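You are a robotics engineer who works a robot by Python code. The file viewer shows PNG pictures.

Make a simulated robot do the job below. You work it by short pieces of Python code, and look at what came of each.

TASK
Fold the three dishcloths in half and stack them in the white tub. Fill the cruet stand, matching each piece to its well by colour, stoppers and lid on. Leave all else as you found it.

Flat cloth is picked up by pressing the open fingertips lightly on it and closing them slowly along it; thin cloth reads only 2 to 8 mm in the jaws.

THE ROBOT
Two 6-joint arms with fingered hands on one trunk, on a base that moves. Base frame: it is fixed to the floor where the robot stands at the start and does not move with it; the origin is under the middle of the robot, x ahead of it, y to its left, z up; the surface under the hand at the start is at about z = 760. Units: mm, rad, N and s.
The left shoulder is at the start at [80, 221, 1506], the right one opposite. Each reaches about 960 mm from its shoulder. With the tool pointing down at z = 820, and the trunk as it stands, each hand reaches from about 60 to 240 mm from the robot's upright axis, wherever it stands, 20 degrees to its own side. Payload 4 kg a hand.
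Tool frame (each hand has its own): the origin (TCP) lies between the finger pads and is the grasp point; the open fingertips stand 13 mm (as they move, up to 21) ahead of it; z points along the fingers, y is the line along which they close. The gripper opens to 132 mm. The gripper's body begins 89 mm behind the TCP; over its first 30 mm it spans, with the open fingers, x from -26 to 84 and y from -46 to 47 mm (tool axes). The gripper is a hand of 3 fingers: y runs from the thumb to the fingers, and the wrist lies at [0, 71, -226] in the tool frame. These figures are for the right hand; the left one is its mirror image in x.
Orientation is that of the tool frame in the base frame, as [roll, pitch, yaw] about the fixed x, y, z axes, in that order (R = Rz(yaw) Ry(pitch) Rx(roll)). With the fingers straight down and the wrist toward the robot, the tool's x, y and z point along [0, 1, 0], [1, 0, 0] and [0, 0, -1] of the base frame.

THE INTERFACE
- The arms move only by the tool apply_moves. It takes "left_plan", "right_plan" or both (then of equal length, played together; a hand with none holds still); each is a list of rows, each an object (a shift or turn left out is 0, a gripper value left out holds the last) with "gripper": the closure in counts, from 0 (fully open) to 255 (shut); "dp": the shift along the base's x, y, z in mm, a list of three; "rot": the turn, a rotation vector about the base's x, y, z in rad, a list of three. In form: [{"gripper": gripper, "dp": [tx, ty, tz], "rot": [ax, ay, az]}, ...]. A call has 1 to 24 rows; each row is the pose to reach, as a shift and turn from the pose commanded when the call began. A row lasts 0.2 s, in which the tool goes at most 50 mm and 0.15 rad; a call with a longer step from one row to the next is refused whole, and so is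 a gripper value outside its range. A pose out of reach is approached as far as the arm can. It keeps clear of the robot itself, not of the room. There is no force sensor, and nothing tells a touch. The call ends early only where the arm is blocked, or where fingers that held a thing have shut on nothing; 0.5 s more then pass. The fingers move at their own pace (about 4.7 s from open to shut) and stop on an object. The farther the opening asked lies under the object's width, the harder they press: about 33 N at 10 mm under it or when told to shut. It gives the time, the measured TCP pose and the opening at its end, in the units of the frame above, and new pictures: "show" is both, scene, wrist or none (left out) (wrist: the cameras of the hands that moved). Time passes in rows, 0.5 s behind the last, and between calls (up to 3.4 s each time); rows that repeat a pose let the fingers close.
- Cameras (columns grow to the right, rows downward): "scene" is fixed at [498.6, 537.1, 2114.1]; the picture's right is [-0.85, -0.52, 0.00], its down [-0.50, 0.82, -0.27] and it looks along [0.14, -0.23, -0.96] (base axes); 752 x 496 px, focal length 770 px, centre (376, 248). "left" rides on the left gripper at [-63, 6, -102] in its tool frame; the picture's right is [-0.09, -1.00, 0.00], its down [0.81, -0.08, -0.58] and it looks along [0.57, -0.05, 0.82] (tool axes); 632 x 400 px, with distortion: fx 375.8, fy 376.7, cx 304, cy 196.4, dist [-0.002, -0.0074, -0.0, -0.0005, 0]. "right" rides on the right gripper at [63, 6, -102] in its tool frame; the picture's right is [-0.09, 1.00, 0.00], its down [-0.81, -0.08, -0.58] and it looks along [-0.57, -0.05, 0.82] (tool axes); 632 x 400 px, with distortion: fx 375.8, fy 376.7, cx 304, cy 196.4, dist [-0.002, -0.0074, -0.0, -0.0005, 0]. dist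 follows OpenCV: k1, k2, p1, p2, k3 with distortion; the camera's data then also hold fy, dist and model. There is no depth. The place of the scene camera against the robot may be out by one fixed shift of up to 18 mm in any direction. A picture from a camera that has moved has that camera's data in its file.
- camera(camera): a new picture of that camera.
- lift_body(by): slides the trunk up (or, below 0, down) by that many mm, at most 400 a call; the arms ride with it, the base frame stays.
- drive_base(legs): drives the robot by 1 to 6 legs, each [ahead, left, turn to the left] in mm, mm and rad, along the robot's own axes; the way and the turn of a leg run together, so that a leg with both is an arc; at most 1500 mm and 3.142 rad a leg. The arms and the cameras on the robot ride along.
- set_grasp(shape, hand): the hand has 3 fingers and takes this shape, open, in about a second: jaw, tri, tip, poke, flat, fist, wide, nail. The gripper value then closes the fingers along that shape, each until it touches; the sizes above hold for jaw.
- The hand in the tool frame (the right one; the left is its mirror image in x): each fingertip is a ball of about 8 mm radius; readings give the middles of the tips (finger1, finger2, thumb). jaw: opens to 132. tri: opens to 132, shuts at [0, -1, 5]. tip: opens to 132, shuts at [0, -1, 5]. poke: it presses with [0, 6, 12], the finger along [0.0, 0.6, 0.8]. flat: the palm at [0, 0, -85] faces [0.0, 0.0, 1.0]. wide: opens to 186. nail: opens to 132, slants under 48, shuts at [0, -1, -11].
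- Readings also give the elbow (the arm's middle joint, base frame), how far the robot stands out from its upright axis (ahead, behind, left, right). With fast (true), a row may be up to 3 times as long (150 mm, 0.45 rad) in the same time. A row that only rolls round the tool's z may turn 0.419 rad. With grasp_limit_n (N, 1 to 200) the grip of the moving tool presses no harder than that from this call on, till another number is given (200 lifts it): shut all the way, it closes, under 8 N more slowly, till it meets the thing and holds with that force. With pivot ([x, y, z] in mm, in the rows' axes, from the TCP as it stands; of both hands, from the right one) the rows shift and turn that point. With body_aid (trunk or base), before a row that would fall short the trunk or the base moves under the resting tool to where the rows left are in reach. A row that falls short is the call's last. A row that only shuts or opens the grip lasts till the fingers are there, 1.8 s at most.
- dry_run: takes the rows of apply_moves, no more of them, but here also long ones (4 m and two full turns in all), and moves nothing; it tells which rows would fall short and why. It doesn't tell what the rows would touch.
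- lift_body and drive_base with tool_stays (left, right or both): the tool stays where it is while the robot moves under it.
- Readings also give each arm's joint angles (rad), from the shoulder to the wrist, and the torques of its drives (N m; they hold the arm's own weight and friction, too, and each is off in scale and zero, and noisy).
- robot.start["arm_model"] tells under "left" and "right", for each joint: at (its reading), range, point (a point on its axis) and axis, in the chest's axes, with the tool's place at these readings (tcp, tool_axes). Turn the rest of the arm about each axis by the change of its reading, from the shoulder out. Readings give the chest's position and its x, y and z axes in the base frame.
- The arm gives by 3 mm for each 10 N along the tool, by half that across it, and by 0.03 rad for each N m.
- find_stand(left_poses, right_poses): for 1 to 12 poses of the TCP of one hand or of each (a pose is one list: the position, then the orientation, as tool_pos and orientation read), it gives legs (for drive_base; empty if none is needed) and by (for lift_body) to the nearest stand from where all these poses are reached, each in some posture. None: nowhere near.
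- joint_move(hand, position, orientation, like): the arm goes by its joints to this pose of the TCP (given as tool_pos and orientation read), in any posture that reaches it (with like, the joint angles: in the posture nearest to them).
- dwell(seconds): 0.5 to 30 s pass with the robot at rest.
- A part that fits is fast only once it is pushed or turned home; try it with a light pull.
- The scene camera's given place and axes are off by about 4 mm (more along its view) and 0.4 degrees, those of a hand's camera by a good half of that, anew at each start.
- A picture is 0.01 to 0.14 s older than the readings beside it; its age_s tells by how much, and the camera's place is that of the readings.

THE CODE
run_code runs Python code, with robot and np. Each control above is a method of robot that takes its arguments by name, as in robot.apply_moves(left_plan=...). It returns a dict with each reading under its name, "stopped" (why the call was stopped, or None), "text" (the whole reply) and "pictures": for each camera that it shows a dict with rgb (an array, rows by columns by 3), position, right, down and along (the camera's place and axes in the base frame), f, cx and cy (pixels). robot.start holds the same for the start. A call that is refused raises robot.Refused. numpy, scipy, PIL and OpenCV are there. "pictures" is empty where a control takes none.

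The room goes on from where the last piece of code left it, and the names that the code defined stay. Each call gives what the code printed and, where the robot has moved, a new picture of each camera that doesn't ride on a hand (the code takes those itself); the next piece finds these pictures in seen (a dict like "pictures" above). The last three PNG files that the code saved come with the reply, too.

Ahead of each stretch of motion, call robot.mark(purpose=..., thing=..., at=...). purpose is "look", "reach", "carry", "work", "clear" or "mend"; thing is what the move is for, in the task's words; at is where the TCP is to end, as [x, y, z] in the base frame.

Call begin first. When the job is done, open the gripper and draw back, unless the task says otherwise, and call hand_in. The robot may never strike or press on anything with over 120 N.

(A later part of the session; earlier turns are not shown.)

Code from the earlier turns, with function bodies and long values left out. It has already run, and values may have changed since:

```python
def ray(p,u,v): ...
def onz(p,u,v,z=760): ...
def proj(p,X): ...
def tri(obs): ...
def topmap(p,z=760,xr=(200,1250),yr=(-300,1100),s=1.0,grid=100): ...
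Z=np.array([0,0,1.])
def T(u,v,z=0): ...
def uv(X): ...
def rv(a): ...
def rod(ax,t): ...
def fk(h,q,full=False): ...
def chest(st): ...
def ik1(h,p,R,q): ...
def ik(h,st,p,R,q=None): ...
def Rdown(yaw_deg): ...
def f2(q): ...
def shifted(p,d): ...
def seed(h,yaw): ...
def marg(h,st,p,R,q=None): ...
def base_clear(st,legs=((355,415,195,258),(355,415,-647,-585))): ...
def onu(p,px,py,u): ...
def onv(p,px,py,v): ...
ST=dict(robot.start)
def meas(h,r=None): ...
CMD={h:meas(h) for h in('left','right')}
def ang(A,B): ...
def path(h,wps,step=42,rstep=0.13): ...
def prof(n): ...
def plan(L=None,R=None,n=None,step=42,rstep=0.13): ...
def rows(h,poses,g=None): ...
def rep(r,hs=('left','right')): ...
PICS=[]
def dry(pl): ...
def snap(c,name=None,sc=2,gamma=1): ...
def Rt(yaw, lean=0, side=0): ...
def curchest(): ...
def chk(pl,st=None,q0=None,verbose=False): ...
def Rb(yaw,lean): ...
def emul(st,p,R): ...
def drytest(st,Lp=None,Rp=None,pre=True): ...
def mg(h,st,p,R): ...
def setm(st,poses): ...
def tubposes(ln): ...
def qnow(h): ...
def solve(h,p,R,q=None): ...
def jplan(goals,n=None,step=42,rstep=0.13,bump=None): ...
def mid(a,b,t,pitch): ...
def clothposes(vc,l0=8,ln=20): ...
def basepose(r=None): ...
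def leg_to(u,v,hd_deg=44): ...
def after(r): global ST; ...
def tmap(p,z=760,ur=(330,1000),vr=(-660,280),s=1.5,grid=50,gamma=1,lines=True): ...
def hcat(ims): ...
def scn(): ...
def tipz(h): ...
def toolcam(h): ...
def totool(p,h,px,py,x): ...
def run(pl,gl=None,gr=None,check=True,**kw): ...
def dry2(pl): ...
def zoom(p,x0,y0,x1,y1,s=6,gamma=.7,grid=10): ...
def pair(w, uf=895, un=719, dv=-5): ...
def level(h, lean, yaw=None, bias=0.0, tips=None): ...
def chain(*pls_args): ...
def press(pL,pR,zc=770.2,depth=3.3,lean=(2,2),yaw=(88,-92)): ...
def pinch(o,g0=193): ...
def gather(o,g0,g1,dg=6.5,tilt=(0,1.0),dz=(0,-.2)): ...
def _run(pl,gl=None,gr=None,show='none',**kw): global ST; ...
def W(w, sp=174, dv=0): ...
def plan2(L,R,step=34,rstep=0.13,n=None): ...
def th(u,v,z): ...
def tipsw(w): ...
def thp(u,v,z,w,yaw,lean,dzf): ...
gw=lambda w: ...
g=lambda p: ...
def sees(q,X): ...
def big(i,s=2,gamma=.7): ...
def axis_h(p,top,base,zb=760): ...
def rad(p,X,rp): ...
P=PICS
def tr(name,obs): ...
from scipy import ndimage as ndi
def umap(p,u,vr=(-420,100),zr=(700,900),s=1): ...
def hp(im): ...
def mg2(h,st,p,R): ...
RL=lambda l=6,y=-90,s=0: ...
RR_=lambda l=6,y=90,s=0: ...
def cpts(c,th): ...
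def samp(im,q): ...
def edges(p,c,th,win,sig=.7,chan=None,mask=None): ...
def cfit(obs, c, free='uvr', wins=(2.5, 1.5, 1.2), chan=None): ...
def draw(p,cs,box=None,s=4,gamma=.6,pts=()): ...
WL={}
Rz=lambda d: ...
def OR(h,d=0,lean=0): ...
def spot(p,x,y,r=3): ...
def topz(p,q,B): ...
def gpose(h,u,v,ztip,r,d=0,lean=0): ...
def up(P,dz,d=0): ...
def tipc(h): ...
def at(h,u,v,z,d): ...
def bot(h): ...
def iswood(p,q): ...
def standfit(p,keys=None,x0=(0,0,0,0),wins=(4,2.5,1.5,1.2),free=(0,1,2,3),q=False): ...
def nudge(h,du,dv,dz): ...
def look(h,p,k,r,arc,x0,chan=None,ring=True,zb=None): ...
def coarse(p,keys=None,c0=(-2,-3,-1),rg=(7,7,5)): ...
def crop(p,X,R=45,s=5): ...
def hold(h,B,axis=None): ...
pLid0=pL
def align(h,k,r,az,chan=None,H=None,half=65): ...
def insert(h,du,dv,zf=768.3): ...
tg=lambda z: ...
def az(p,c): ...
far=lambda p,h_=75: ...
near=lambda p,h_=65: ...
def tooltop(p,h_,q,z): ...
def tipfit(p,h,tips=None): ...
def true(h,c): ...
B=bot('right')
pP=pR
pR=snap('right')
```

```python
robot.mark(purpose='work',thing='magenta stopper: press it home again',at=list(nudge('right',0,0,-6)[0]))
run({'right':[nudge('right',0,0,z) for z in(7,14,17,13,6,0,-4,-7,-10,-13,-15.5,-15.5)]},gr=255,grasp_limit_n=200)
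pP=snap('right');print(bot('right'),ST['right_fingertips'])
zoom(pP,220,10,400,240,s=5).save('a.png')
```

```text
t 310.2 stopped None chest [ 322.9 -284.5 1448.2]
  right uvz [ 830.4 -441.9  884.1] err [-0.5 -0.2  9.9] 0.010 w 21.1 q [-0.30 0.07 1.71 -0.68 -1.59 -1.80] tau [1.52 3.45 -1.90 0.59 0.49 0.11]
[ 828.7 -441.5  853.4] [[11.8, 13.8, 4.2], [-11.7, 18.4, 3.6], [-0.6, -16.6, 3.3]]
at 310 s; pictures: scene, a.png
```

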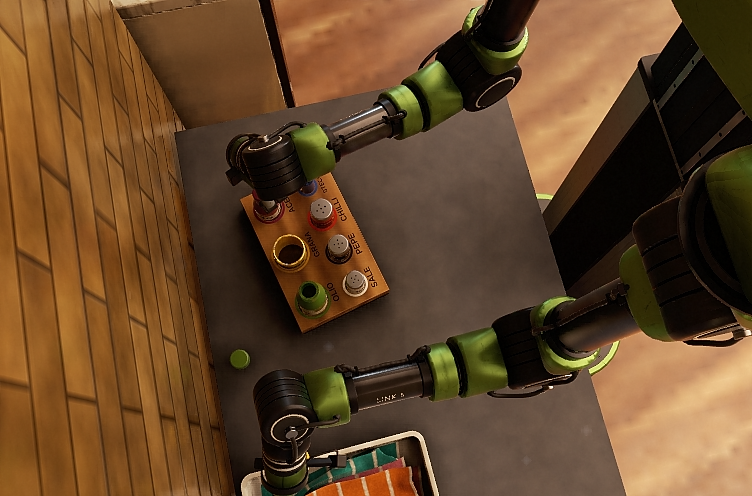

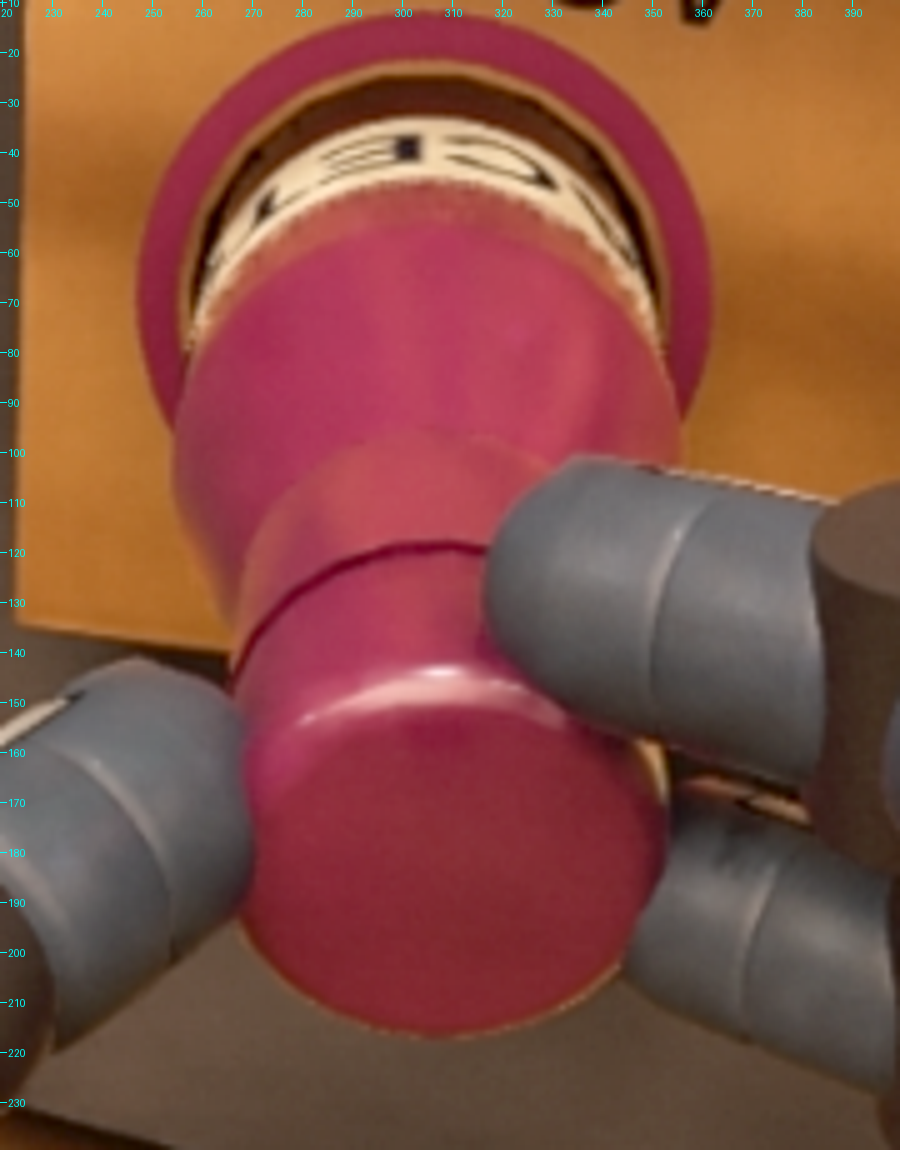

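```python
robot.mark(purpose='work',thing='magenta stopper: check it with a light pull',at=list(nudge('right',0,0,14)[0]))
run({'right':[nudge('right',0,0,z) for z in(5,10,12.5,14)]})
pR=snap('right');print(bot('right'))
hcat([zoom(pP,230,10,390,170,s=5),zoom(pR,230,10,390,170,s=5)]).save('a.png')
```

```text
t 311.4 stopped None chest [ 326.  -285.  1447.9]
  right uvz [ 830.6 -441.9  888.3] err [-0.4 -0.2  0.1] 0.002 w 20.7 q [-0.31 0.07 1.72 -0.68 -1.61 -1.81] tau [1.04 12.04 5.92 -0.52 0.17 -0.13]
[ 828.6 -441.8  857.6]
at 311 s; pictures: scene, a.png
```

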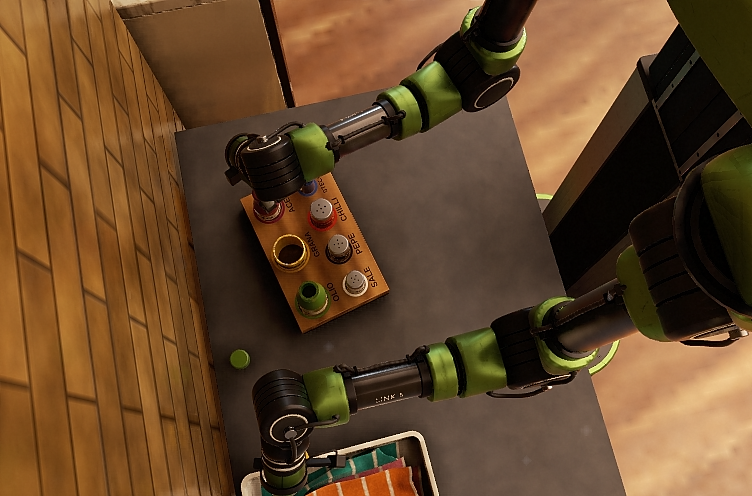

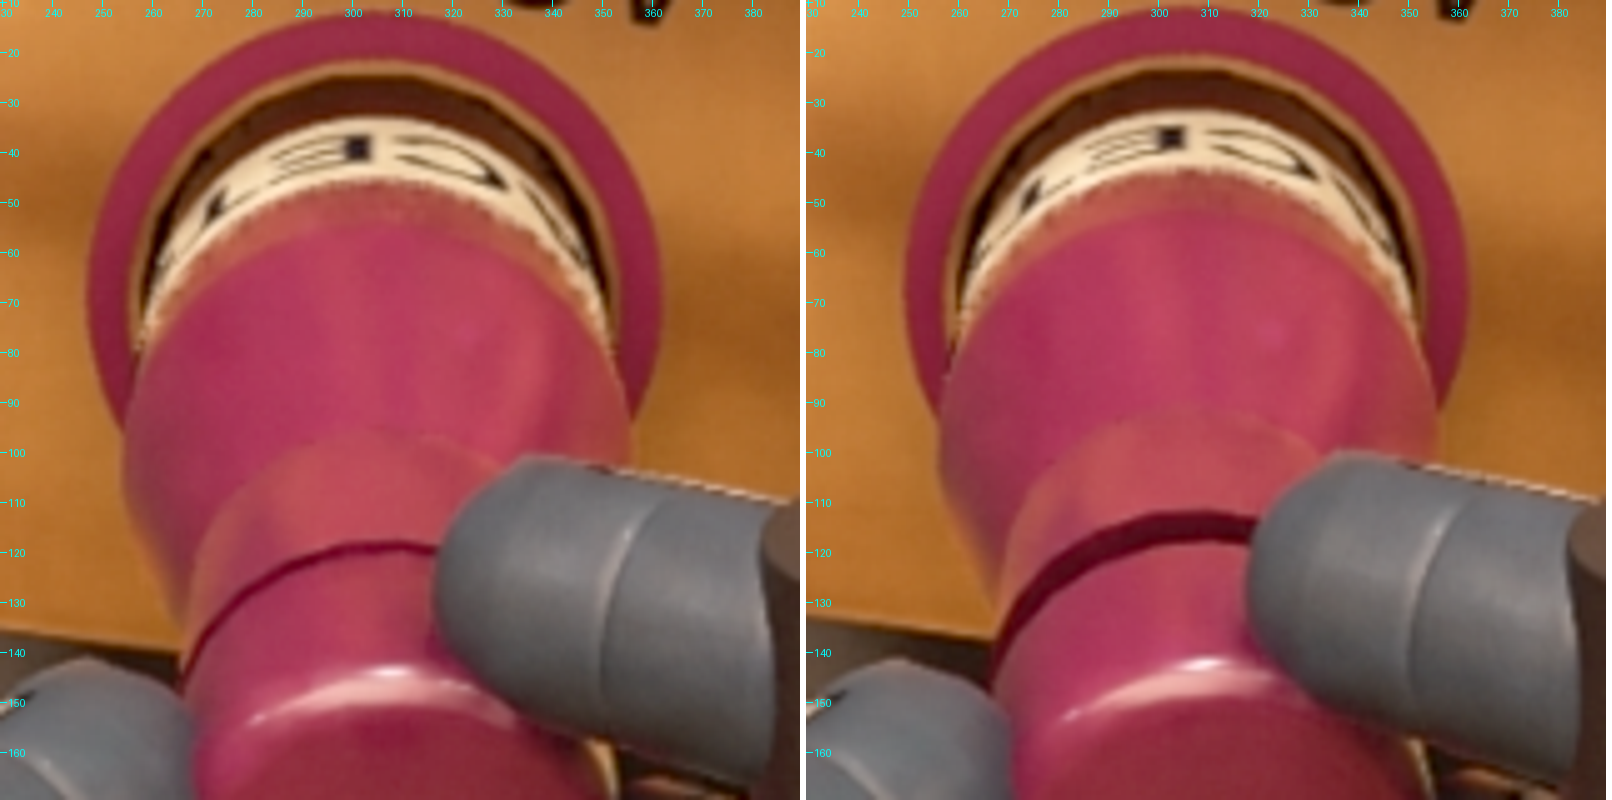

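```python
robot.mark(purpose='work',thing='magenta stopper: set it home',at=list(nudge('right',0,0,-4)[0]))
run({'right':[nudge('right',0,0,-z) for z in(3,6,7)]})
robot.mark(purpose='clear',thing='magenta stopper',at=list(T(760,-630,945)))
run({'right':[nudge('right',0,0,3)]});run({'right':[CMD['right']]},gr=gw(42));pMs=snap('right')
robot.mark(purpose='carry',thing='yellow lid',at=list(at('left',808.3,-346,820,-30)[0]))
pl=plan2([at('left',868,-10,862,-6),at('left',858,-110,890,-14),at('left',842,-250,898,-24),at('left',815,-338,885,-30),at('left',808.3,-346,860,-30),at('left',808.3,-346,838,-30)],
         [nudge('right',0,0,36),(T(805,-510,940),OR('right',22,2)),(T(770,-600,945),OR('right',14,2)),(T(757,-630,945),OR('right',10,2)),(T(756,-632,945),OR('right',10,2)),(T(755,-634,945),OR('right',10,2))],step=36)
run(pl)
pL=snap('left','l',gamma=.7);zoom(pMs,220,10,400,240,s=4).save('a.png')
```

```text
t 312.5 stopped None chest [ 325.1 -284.9 1448.1]
  right uvz [ 830.8 -441.7  885.1] err [-0.2 -0.   3.9] 0.004 w 20.7 q [-0.31 0.07 1.71 -0.68 -1.60 -1.80] tau [1.89 8.10 3.34 -0.09 0.31 -0.06]
t 313.0 stopped None chest [ 325.5 -285.  1447.9]
  right uvz [ 830.6 -442.2  885.4] err [-0.3 -0.6  1.2] 0.003 w 21.1 q [-0.31 0.07 1.72 -0.68 -1.60 -1.81] tau [0.85 9.77 4.87 -0.41 0.22 -0.10]
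t 314.1 stopped None chest [ 326.  -285.  1447.9]
  right uvz [ 830.3 -441.7  884.7] err [-0.7 -0.1  0.5] 0.002 w 42.9 q [-0.31 0.07 1.72 -0.68 -1.60 -1.80] tau [1.07 11.12 5.66 -0.45 0.23 -0.11]
t 318.2 stopped None chest [ 325.5 -286.7 1448. ]
  left uvz [ 809.4 -344.3  866.2] err [-0.5 -0.4  0. ] 0.002 w 5.9 q [-0.75 0.26 1.41 -0.70 -1.64 -1.56] tau [-0.86 16.77 5.65 -0.52 0.10 -0.03]
  right uvz [ 754.4 -634.   944.8] err [-0.6 -0.  -0.2] 0.002 w 42.2 q [0.17 -0.09 2.06 -0.64 -1.65 -2.07] tau [1.15 8.50 5.01 -0.41 0.24 -0.07]
at 318 s; pictures: scene, l.png, a.png
```

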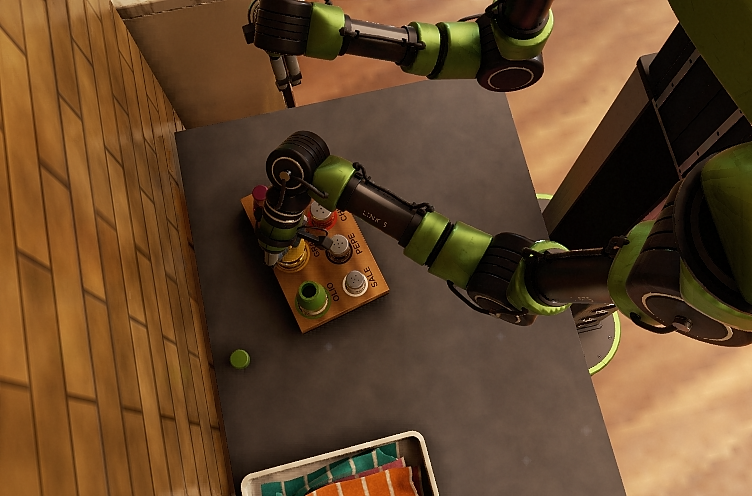

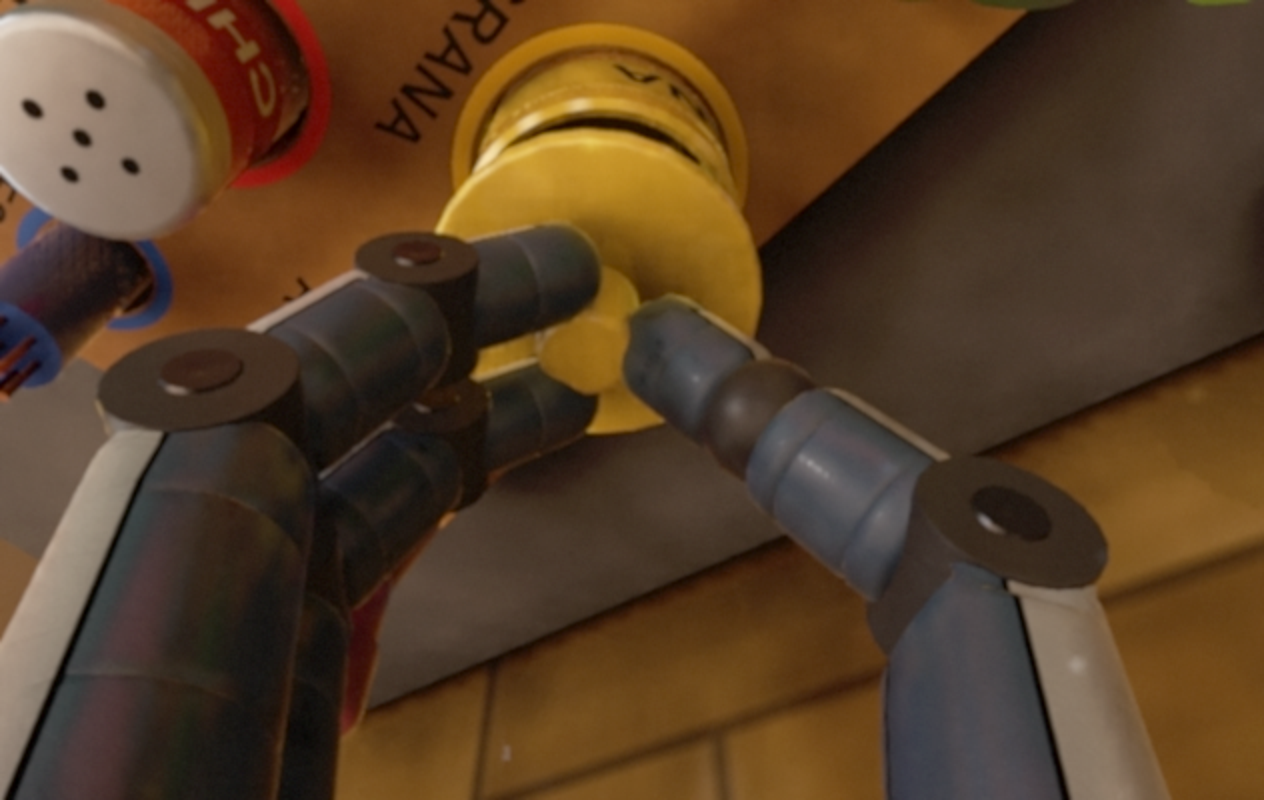

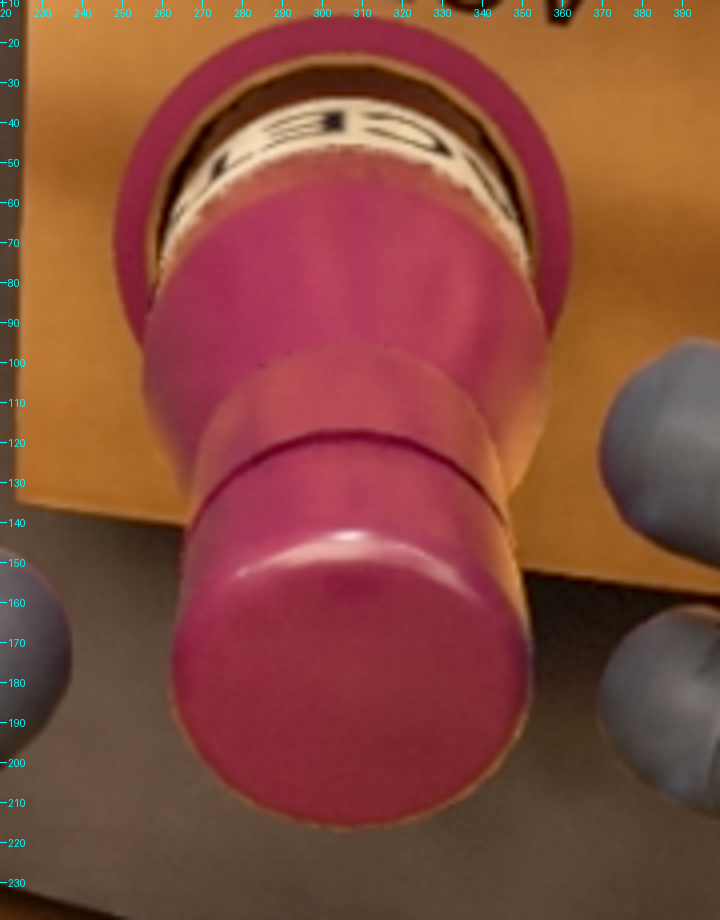

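```python
i0=[i for i,q in enumerate(PICS) if q is pLid0][0];pPre=[q for q in PICS[:i0] if q.get('cam')=='left'][-1]
hcat([zoom(pPre,210,50,400,230,s=5),zoom(pL,210,50,400,230,s=5)]).save('a.png')
print(bot('left'),ST['left_fingertips'])
```

```text
[ 807.8 -346.5  838. ] [[-12.4, 10.6, 5.0], [11.8, 7.9, 4.4], [0.4, -9.4, 3.0]]
at 318 s; pictures: a.png
```

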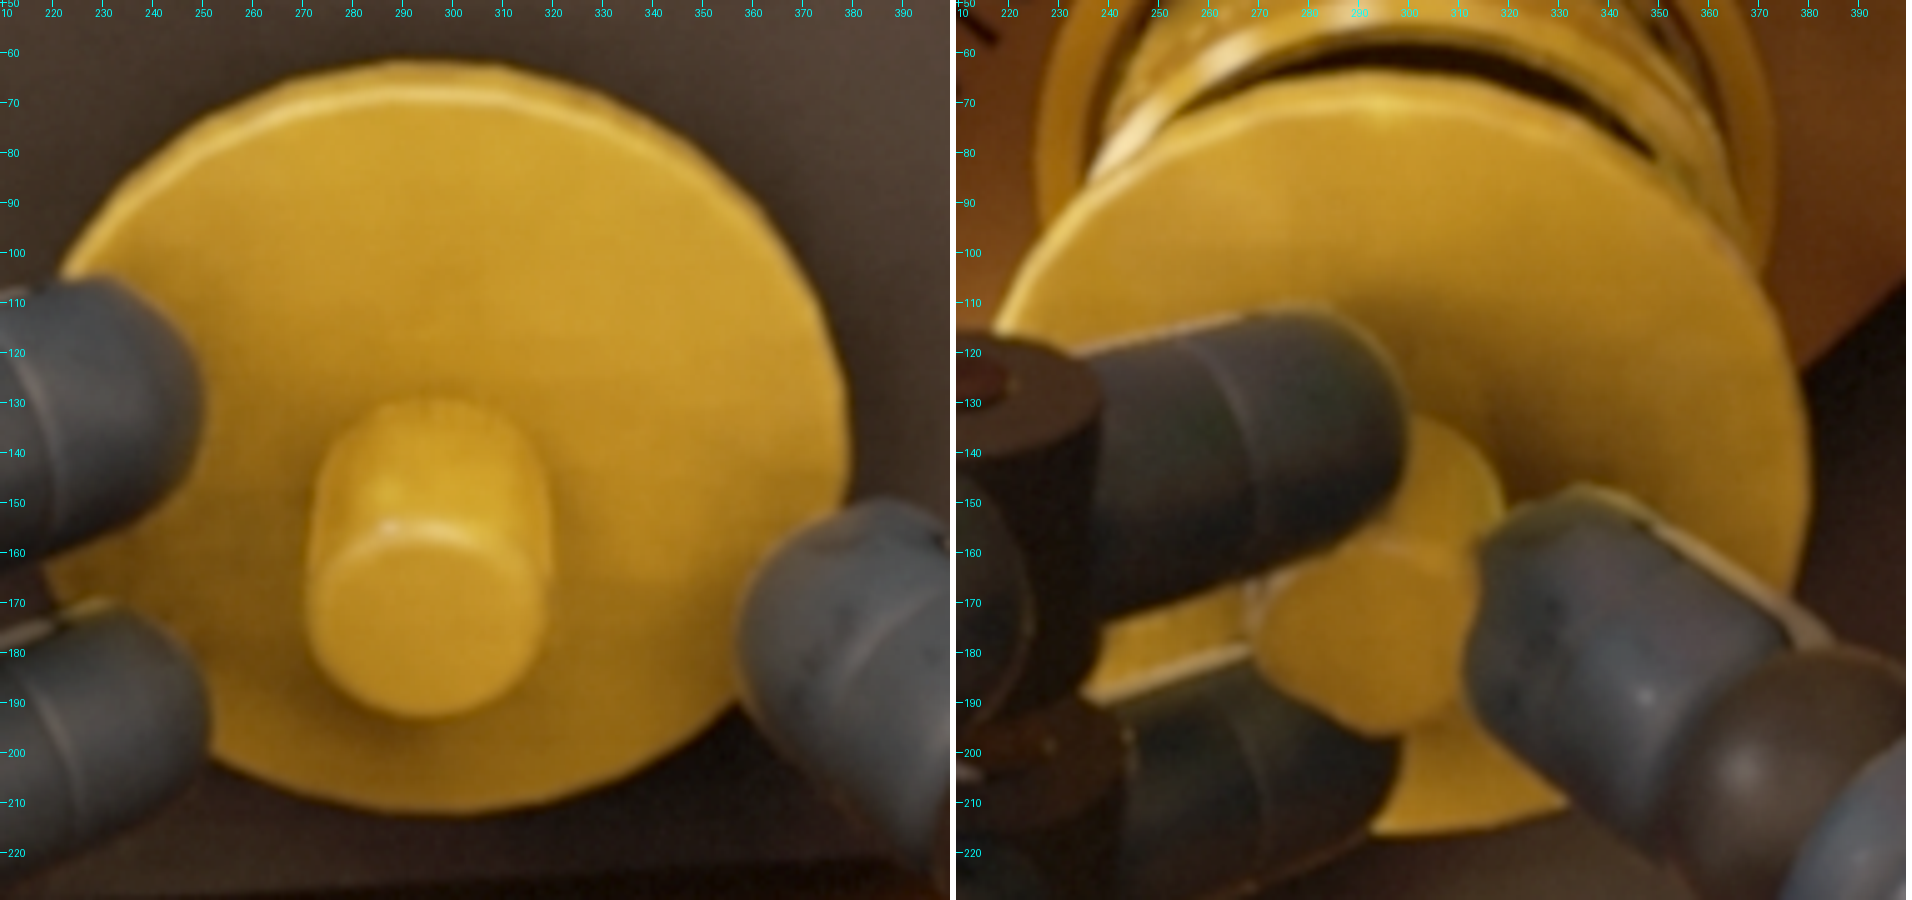

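```python
B=bot('left');xL=standfit(pL,x0=coarse(pL),wins=(2.5,1.5,1.2));w_=WL['gran'][0]+standfit(pL,['gran'],x0=xL,free=(0,1),wins=(2,1.2),q=True)
pg=P[162];gi=cfit([(pg,(80,200))],(808.3,-346.3,827.6,25.3),wins=(4,2,1.2),chan=(-1,-1,0));go=cfit([(pg,(220,420))],(808.3,-346.3,827.6,28),wins=(4,2,1.2),chan=(1,1,0));print('pot earlier',gi[0].round(1),go[0].round(1))
gi2=cfit([(pL,(108,180))],gi[0],wins=(4,2,1.2),chan=(-1,-1,0),free='uv');print('ring',w_.round(1),'pot now',gi2[0].round(1),gi2[1:])
d0=cfit([(pPre,(105,260))],(934.2,-83.7,770,29.3),wins=(4,2,1.2),chan=(1,1,0));d0f=cfit([(pPre,(-40,25))],(934.2,-83.7,774,28.9),wins=(4,2,1.2),chan=(1,1,0),free='u');print('pre',d0[0].round(1),d0f[0].round(1))
d1=cfit([(pL,(20,75)),(pL,(108,170))],(B[0],B[1],B[2]+11,d0[0][3]),wins=(4,2,1.2),chan=(1,1,0),free='uv');print('now',d1[0].round(1),d1[1:],B.round(1))
draw(pL,[w_,gi2[0],d1[0]],s=5).save('a.png')
```

```text
stand [-1.1 -2.5 -2.8 -0.1] res 0.29 {'stec': 21, 'chil': 10, 'gran': 41}
pot earlier [ 809.5 -347.2  827.6   26.6] [ 809.3 -346.4  827.6   27.5]
ring [ 808.3 -346.   798.2   33.9] pot now [ 809.3 -347.4  827.6   26.6] (0.35, 12)
pre [933.9 -83.4 770.   28.8] [933.8 -83.7 774.   28.9]
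now [ 807.5 -345.8  849.    28.8] (0.24, 19) [ 807.8 -346.5  838. ]
at 318 s; pictures: a.png
```

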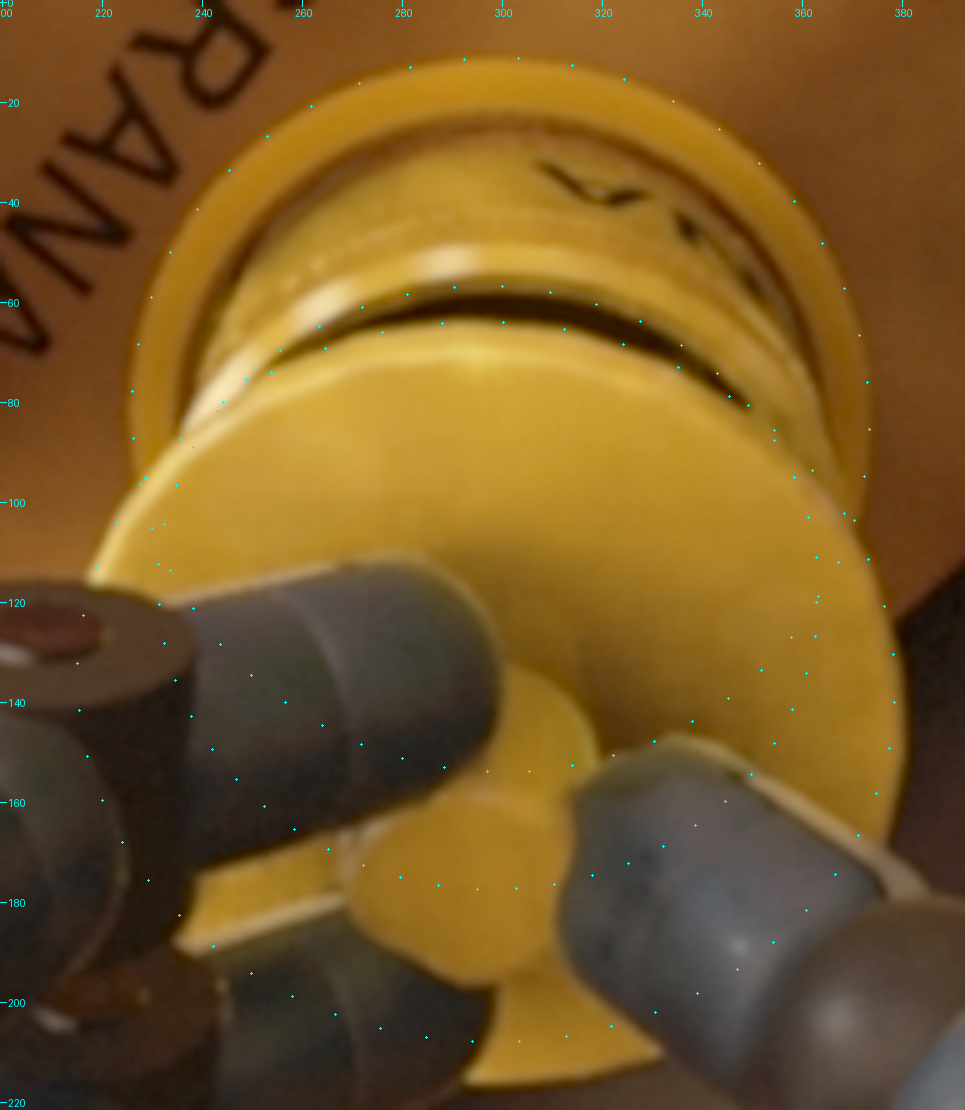

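```python
e=meas('left')[0]-CMD['left'][0]
hold('left',(807.6,-346.0,849),(-.026,-.031,1))
tg=lambda z:(at('left',809,-346.4,z,0)[0]-e,at('left',809,-346.4,z,0)[1])
robot.mark(purpose='work',thing='yellow lid: press it home',at=list(tg(826)[0]))
run({'left':[tg(z) for z in(845,841,838,835,832)]})
pL=snap('left');print(bot('left'));zoom(pL,210,10,400,230,s=4).save('a.png')
```

```text
in tool [-1.2  2.4 17.2]
t 319.6 stopped None chest [ 325.6 -286.6 1448. ]
  left uvz [ 811.1 -344.1  849.4] err [-0.6 -0.4  0.3] 0.002 w 5.9 q [-0.73 0.27 1.36 -0.66 -1.59 -1.55] tau [-1.11 16.89 5.67 -0.48 0.25 0.07]
[ 808.9 -346.3  832.3]
at 320 s; pictures: scene, a.png
```

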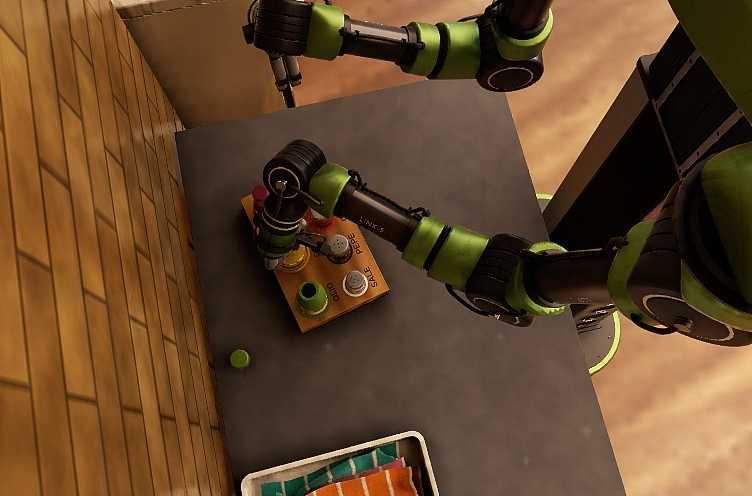

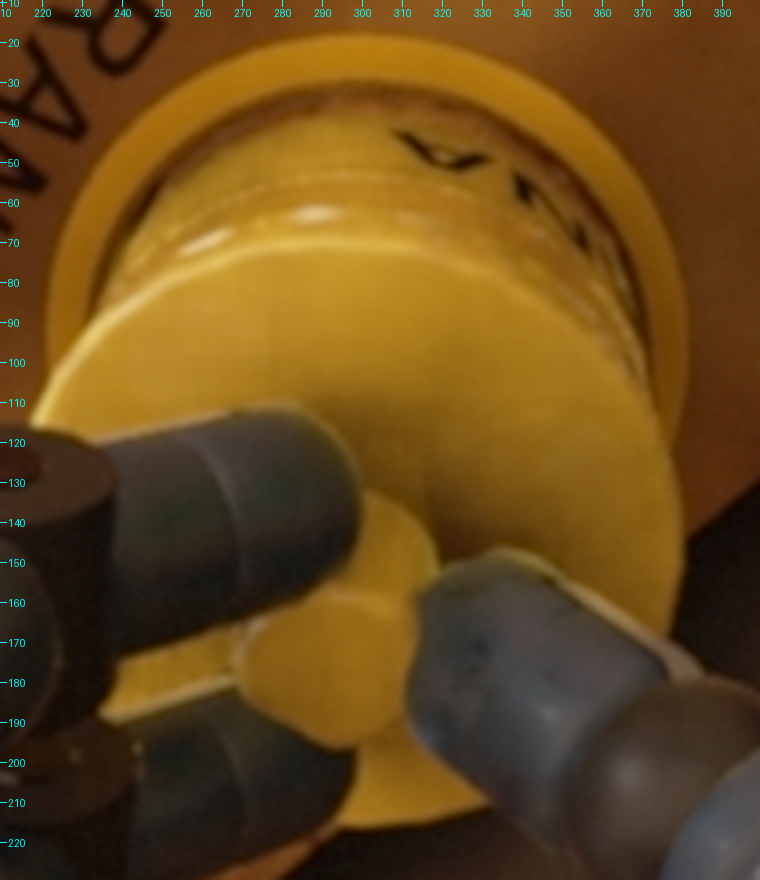

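```python
run({'left':[nudge('left',0,0,-z) for z in(3,6,9,12,13.5,13.5)]})
pP=snap('left');print(bot('left'),ST['left_fingertips']);zoom(pP,210,10,400,230,s=4).save('a.png')
```

```text
t 320.9 stopped None chest [ 323.1 -285.9 1448.2]
  left uvz [ 811.9 -344.   843.5] err [ 0.2 -0.3  7.9] 0.000 w 7.0 q [-0.72 0.27 1.33 -0.66 -1.57 -1.54] tau [-0.89 10.87 1.96 0.38 0.79 0.27]
[ 809.7 -346.3  826.4] [[-11.8, 9.9, 3.4], [11.8, 7.9, 4.4], [0.4, -9.4, 3.0]]
at 321 s; pictures: scene, a.png
```

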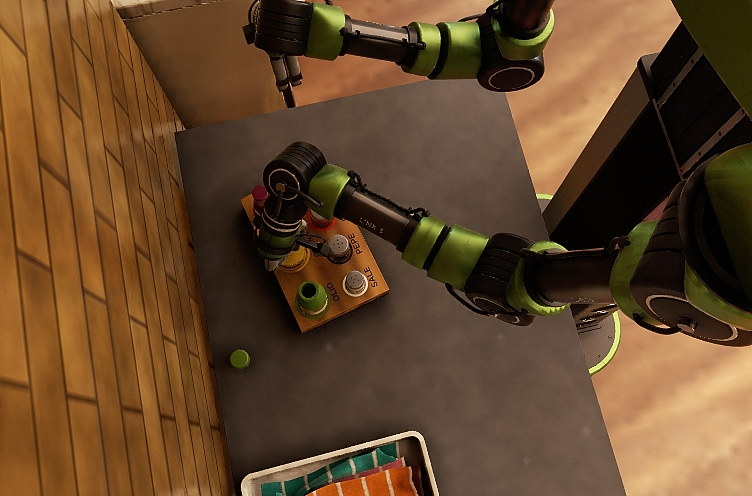

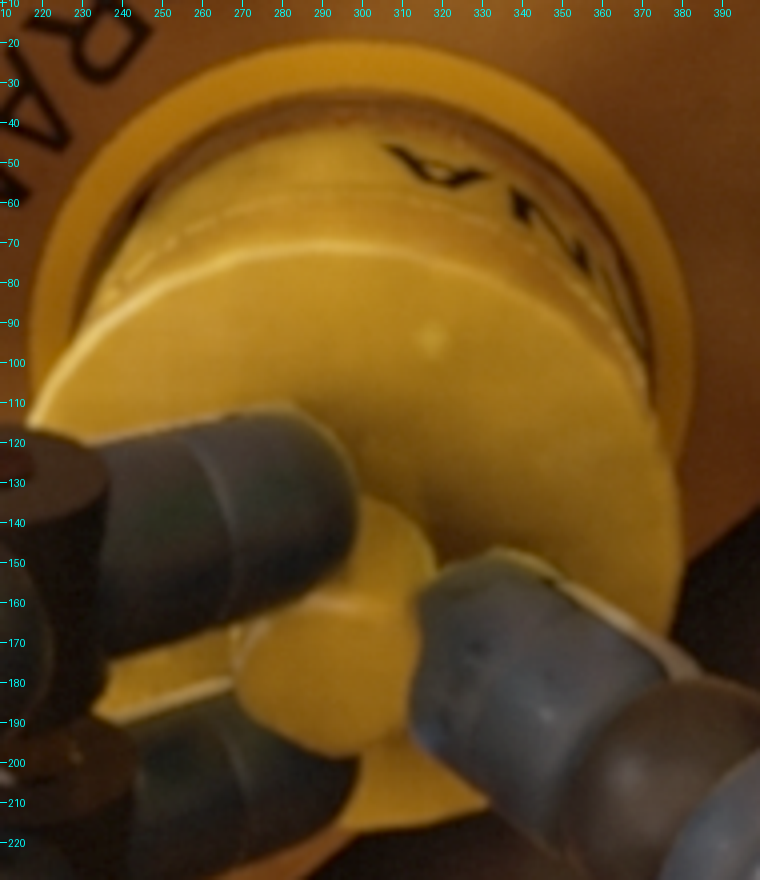

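```python
robot.mark(purpose='work',thing='yellow lid: check it with a light pull',at=list(nudge('left',0,0,12.5)[0]))
run({'left':[nudge('left',0,0,z) for z in(4,8,11,12.5)]})
pL=snap('left');print(bot('left'));hcat([zoom(pP,210,10,400,130,s=5),zoom(pL,210,10,400,130,s=5)]).save('a.png')
```

```text
t 322.1 stopped None chest [ 325.5 -286.7 1447.9]
  left uvz [ 811.5 -344.   848. ] err [-0.2 -0.2 -0.1] 0.002 w 6.7 q [-0.73 0.27 1.36 -0.66 -1.59 -1.55] tau [-0.81 17.81 5.70 -0.51 0.01 -0.07]
[ 809.3 -346.2  830.9]
at 322 s; pictures: scene, a.png
```

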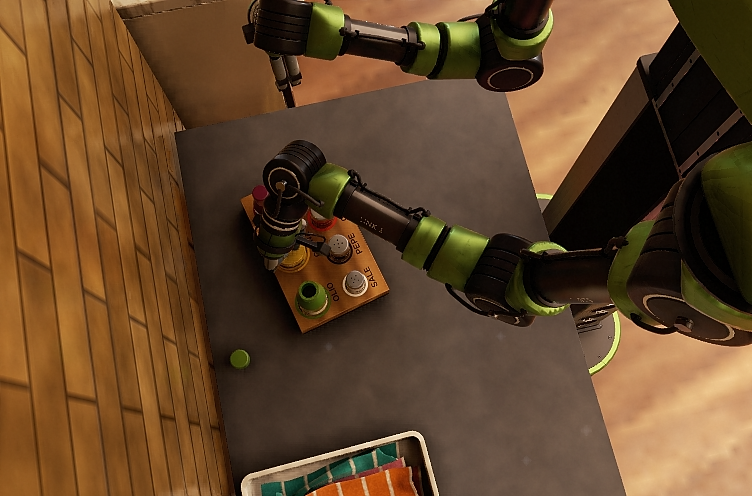

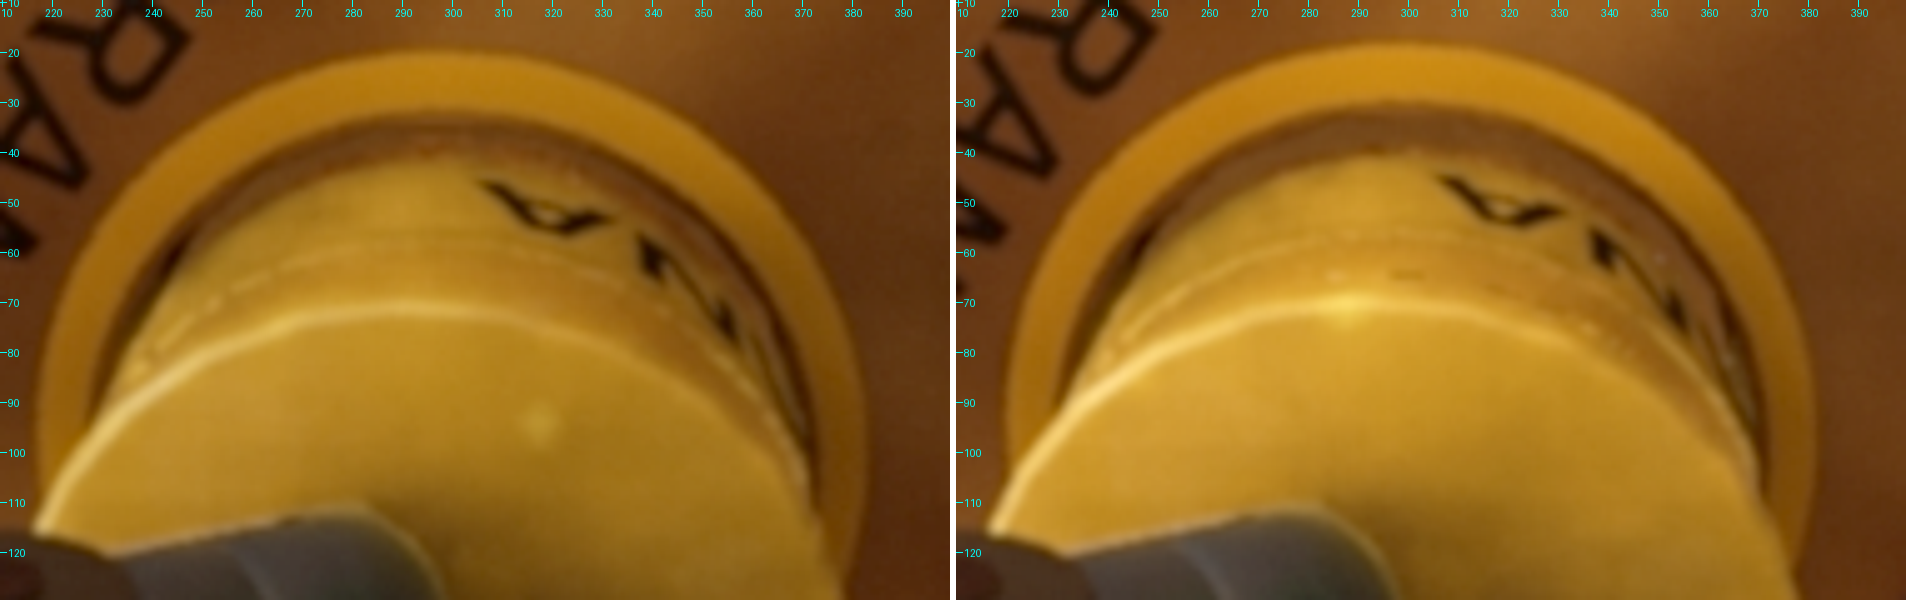

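```python
pl_=[q for q in PICS if q.get('cam')=='left'][-3:]
def track(a,b,box):
    x0,y0,x1,y1=box;A=ndi.gaussian_filter(a['rgb'].astype(float).mean(2),.7);B_=ndi.gaussian_filter(b['rgb'].astype(float).mean(2),.7)
    yy,xx=np.mgrid[y0:y1,x0:x1];t=A[y0:y1,x0:x1];t=t-t.mean();best=(-2,)
    for dx in np.arange(-6,6.1,.2):
        for dy in np.arange(-6,6.1,.2):
            s_=ndi.map_coordinates(B_,[yy+dy,xx+dx],order=1);s_=s_-s_.mean();c_=(s_*t).sum()/np.sqrt((s_**2).sum()*(t**2).sum())
            if c_>best[0]: best=(c_,dx,dy)
    return best
for box in((305,44,333,59),(335,53,350,68)):
    x,y=(box[0]+box[2])/2,(box[1]+box[3])/2
    # point on the pot's wall seen in the pressed picture
    o,d=ray(pl_[1],x,y);c=T(809.1,-346.5,0);ts=np.linspace(80,200,2401);X=o+ts[:,None]*d;X=X[np.argmax(np.linalg.norm((X-c)[:,:2],axis=1)<28)]
    for k in(0,2):
        c_,dx,dy=track(pl_[1],pl_[k],box);print(k,'z',X[2].round(1),'seen',round(dx,1),round(dy,1),round(c_,2),'if still',(proj(pl_[k],X)-[x,y]).round(1),'if risen 4',(proj(pl_[k],X+4*Z)-[x,y]).round(1))
hcat([zoom(q,250,30,380,100,s=5) for q in pl_]).save('a.png')
```

```text
0 z 808.0 seen 1.4 -4.0 0.98 if still [ 1.2 -2.6] if risen 4 [1.1 0.8]
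2 z 808.0 seen -0.2 -1.4 0.98 if still [ 0.2 -2.7] if risen 4 [0.1 0.7]
0 z 804.5 seen 0.6 -4.2 0.94 if still [ 0.3 -2.8] if risen 4 [0.8 0.7]
2 z 804.5 seen -1.0 -1.8 0.98 if still [-0.4 -2.9] if risen 4 [-0.   0.7]
at 322 s; pictures: a.png
```

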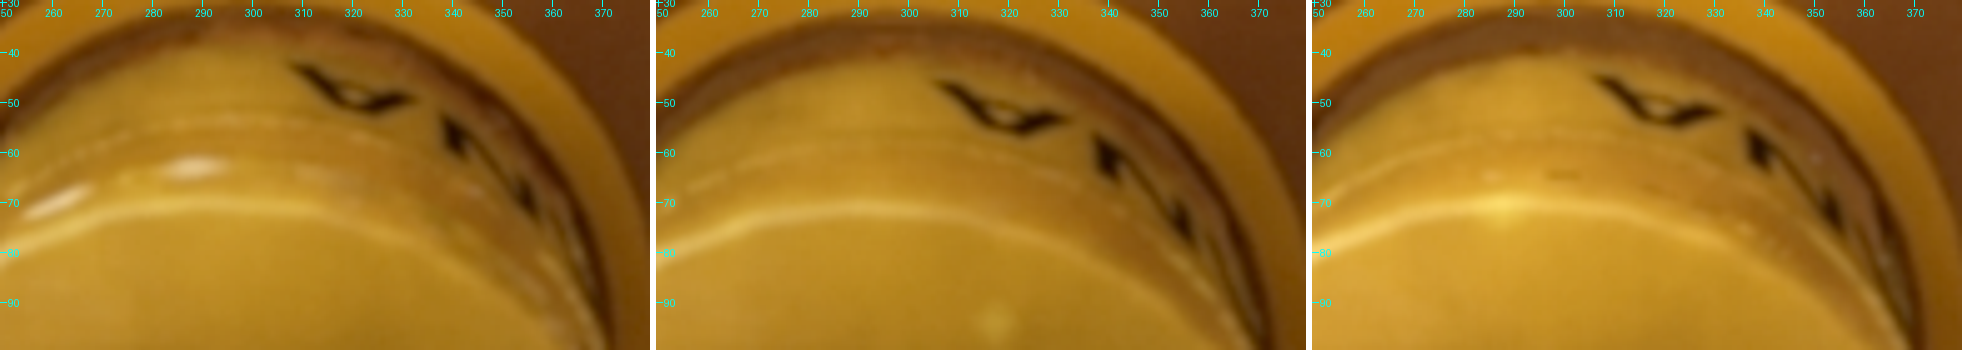

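```python
run({'left':[nudge('left',0,0,3.5)]})
pL=snap('left');print(bot('left'));hcat([zoom(q,250,20,380,100,s=5) for q in (pl_[1],pl_[2],pL)]).save('a.png')
```

```text
t 322.7 stopped None chest [ 325.6 -286.8 1448. ]
  left uvz [ 811.6 -344.5  851.3] err [-0.1 -0.7 -0.3] 0.002 w 6.7 q [-0.73 0.27 1.37 -0.66 -1.60 -1.55] tau [-0.93 17.56 5.91 -0.50 0.04 -0.08]
[ 809.4 -346.7  834.2]
at 323 s; pictures: scene, a.png
```

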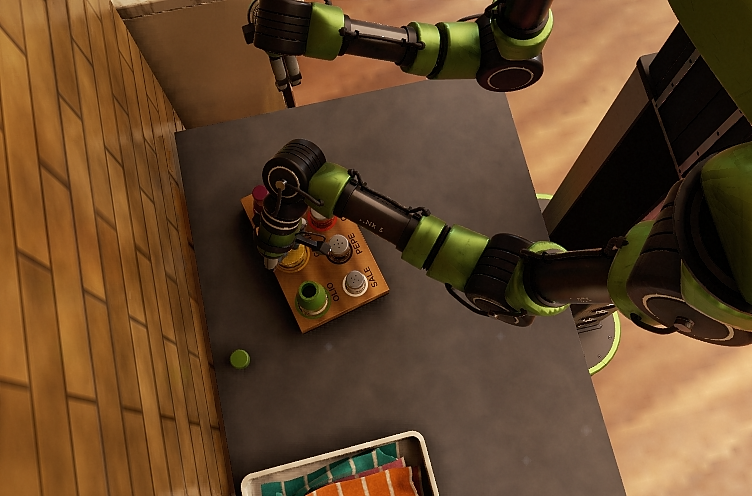

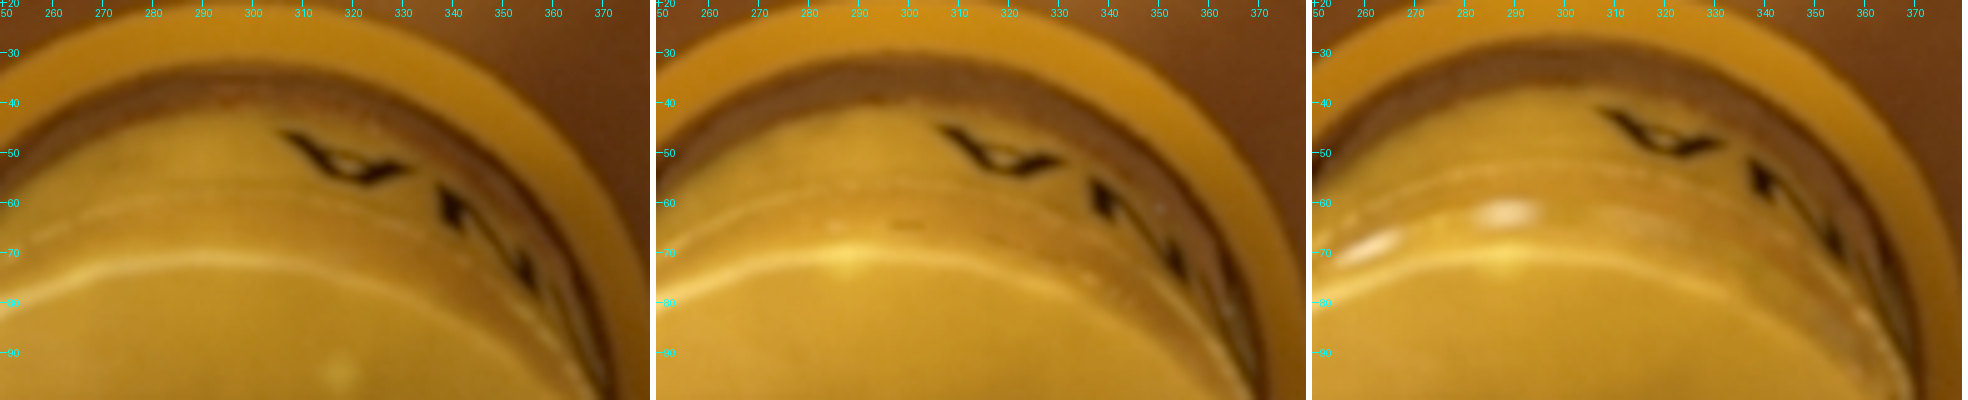

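```python
robot.mark(purpose='work',thing='yellow lid: press it home again',at=list(nudge('left',0,0,-8)[0]))
run({'left':[nudge('left',-.3,.2,z) for z in(4,6,2,-3,-7,-11,-15,-19,-21.5,-21.5)]},gl=255)
pP=snap('left');print(bot('left'),ST['left_fingertips'])
robot.mark(purpose='work',thing='yellow lid: check it with a light pull',at=list(nudge('left',0,0,20.5)[0]))
run({'left':[nudge('left',0,0,z) for z in(6,12,16,19,20.5)]})
pL=snap('left');print(bot('left'));hcat([zoom(q,230,10,390,120,s=5) for q in (pP,pL)]).save('a.png')
```

```text
t 324.7 stopped None chest [ 321.7 -285.6 1448.4]
  left uvz [ 811.9 -344.   842.7] err [ 0.5 -0.5 12.6] 0.002 w 8.1 q [-0.72 0.28 1.33 -0.66 -1.57 -1.54] tau [-0.78 6.09 -0.42 0.72 1.00 0.39]
[ 809.7 -346.3  825.6] [[-12.0, 11.1, 3.4], [11.8, 7.9, 4.4], [0.1, -9.0, 1.5]]
t 326.1 stopped None chest [ 325.7 -286.7 1447.9]
  left uvz [ 811.2 -343.8  850.7] err [-0.2 -0.3  0.1] 0.002 w 7.4 q [-0.73 0.27 1.37 -0.66 -1.60 -1.55] tau [-0.81 16.65 5.60 -0.50 0.02 -0.09]
[ 809.  -346.   833.6]
at 326 s; pictures: scene, a.png
```

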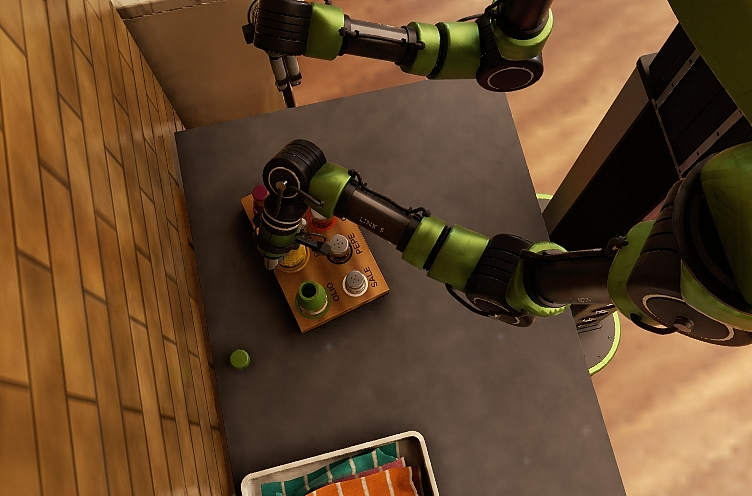

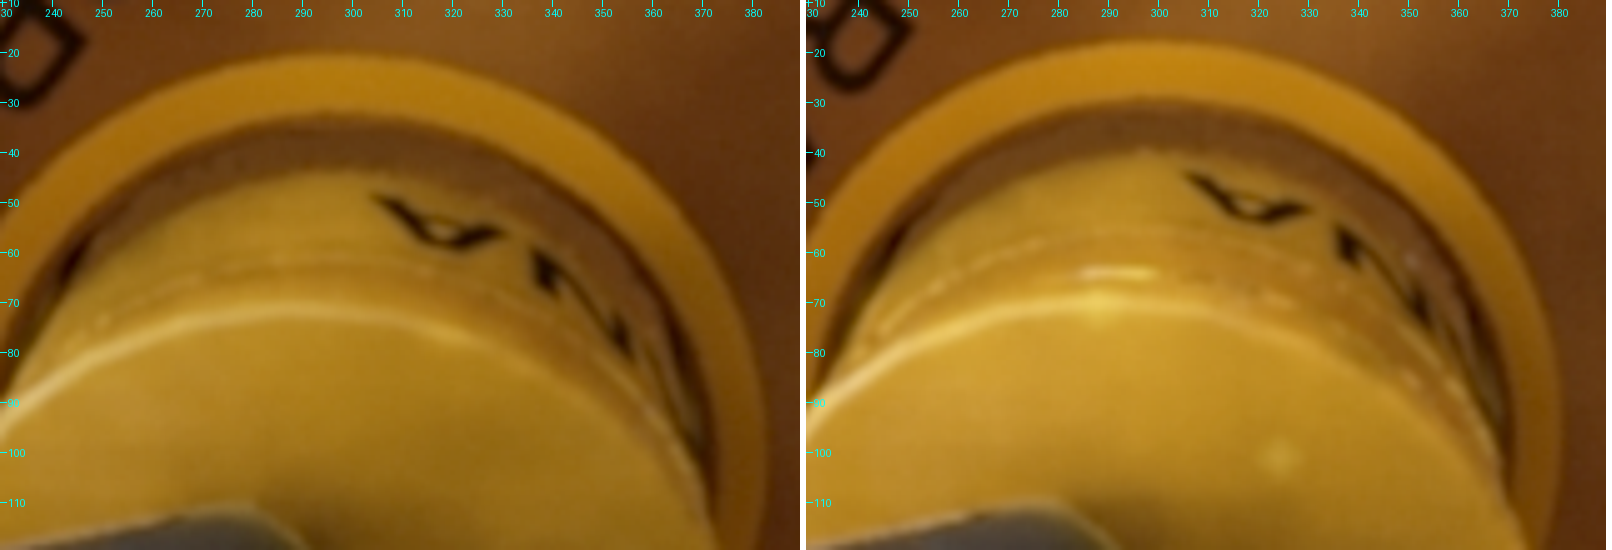

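```python
robot.mark(purpose='work',thing='yellow lid: set it home',at=list(nudge('left',0,0,-7)[0]))
run({'left':[nudge('left',0,0,-z) for z in(3.5,6.5,8)]})
robot.mark(purpose='clear',thing='yellow lid',at=list(CMD['left'][0]+Z*60))
run({'left':[CMD['left']]},gl=gw(34));pLs=snap('left')
gG2=gpose('left',930.5,-184,785.5,16,-10,3)
robot.mark(purpose='reach',thing='green stopper',at=list(gG2[0]))
pl=plan(L=[nudge('left',0,0,45),(T(860,-300,912),OR('left',-28,3)),(T(918,-200,885),OR('left',-13,3)),up(gG2,48)],step=36);n=len(pl['left'])
run(pl,gl=[gw(34)]*3+[gw(48)]*(n-3))
pL=snap('left','l',gamma=.7);zoom(pLs,200,10,410,240,s=4).save('a.png')
```

```text
t 326.8 stopped None chest [ 325.5 -286.7 1448. ]
  left uvz [ 811.4 -343.9  844.4] err [ 0.  -0.4  1.8] 0.002 w 7.4 q [-0.73 0.27 1.35 -0.66 -1.58 -1.54] tau [-0.43 16.25 4.82 -0.33 0.13 -0.04]
t 328.5 stopped None chest [ 324.9 -286.7 1448. ]
  left uvz [ 810.9 -344.5  844. ] err [-0.5 -1.   1.4] 0.001 w 33.3 q [-0.73 0.27 1.34 -0.66 -1.58 -1.54] tau [-0.71 15.98 4.62 -0.48 0.13 0.02]
t 331.0 stopped None chest [ 326.2 -286.4 1448. ]
  left uvz [ 930.1 -183.1  837.9] err [-0.4 -0.5 -0.1] 0.004 w 47.4 q [-0.36 0.44 1.06 -0.70 -1.59 -1.35] tau [-1.20 19.88 5.40 -0.56 0.06 -0.02]
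at 331 s; pictures: scene, l.png, a.png
```

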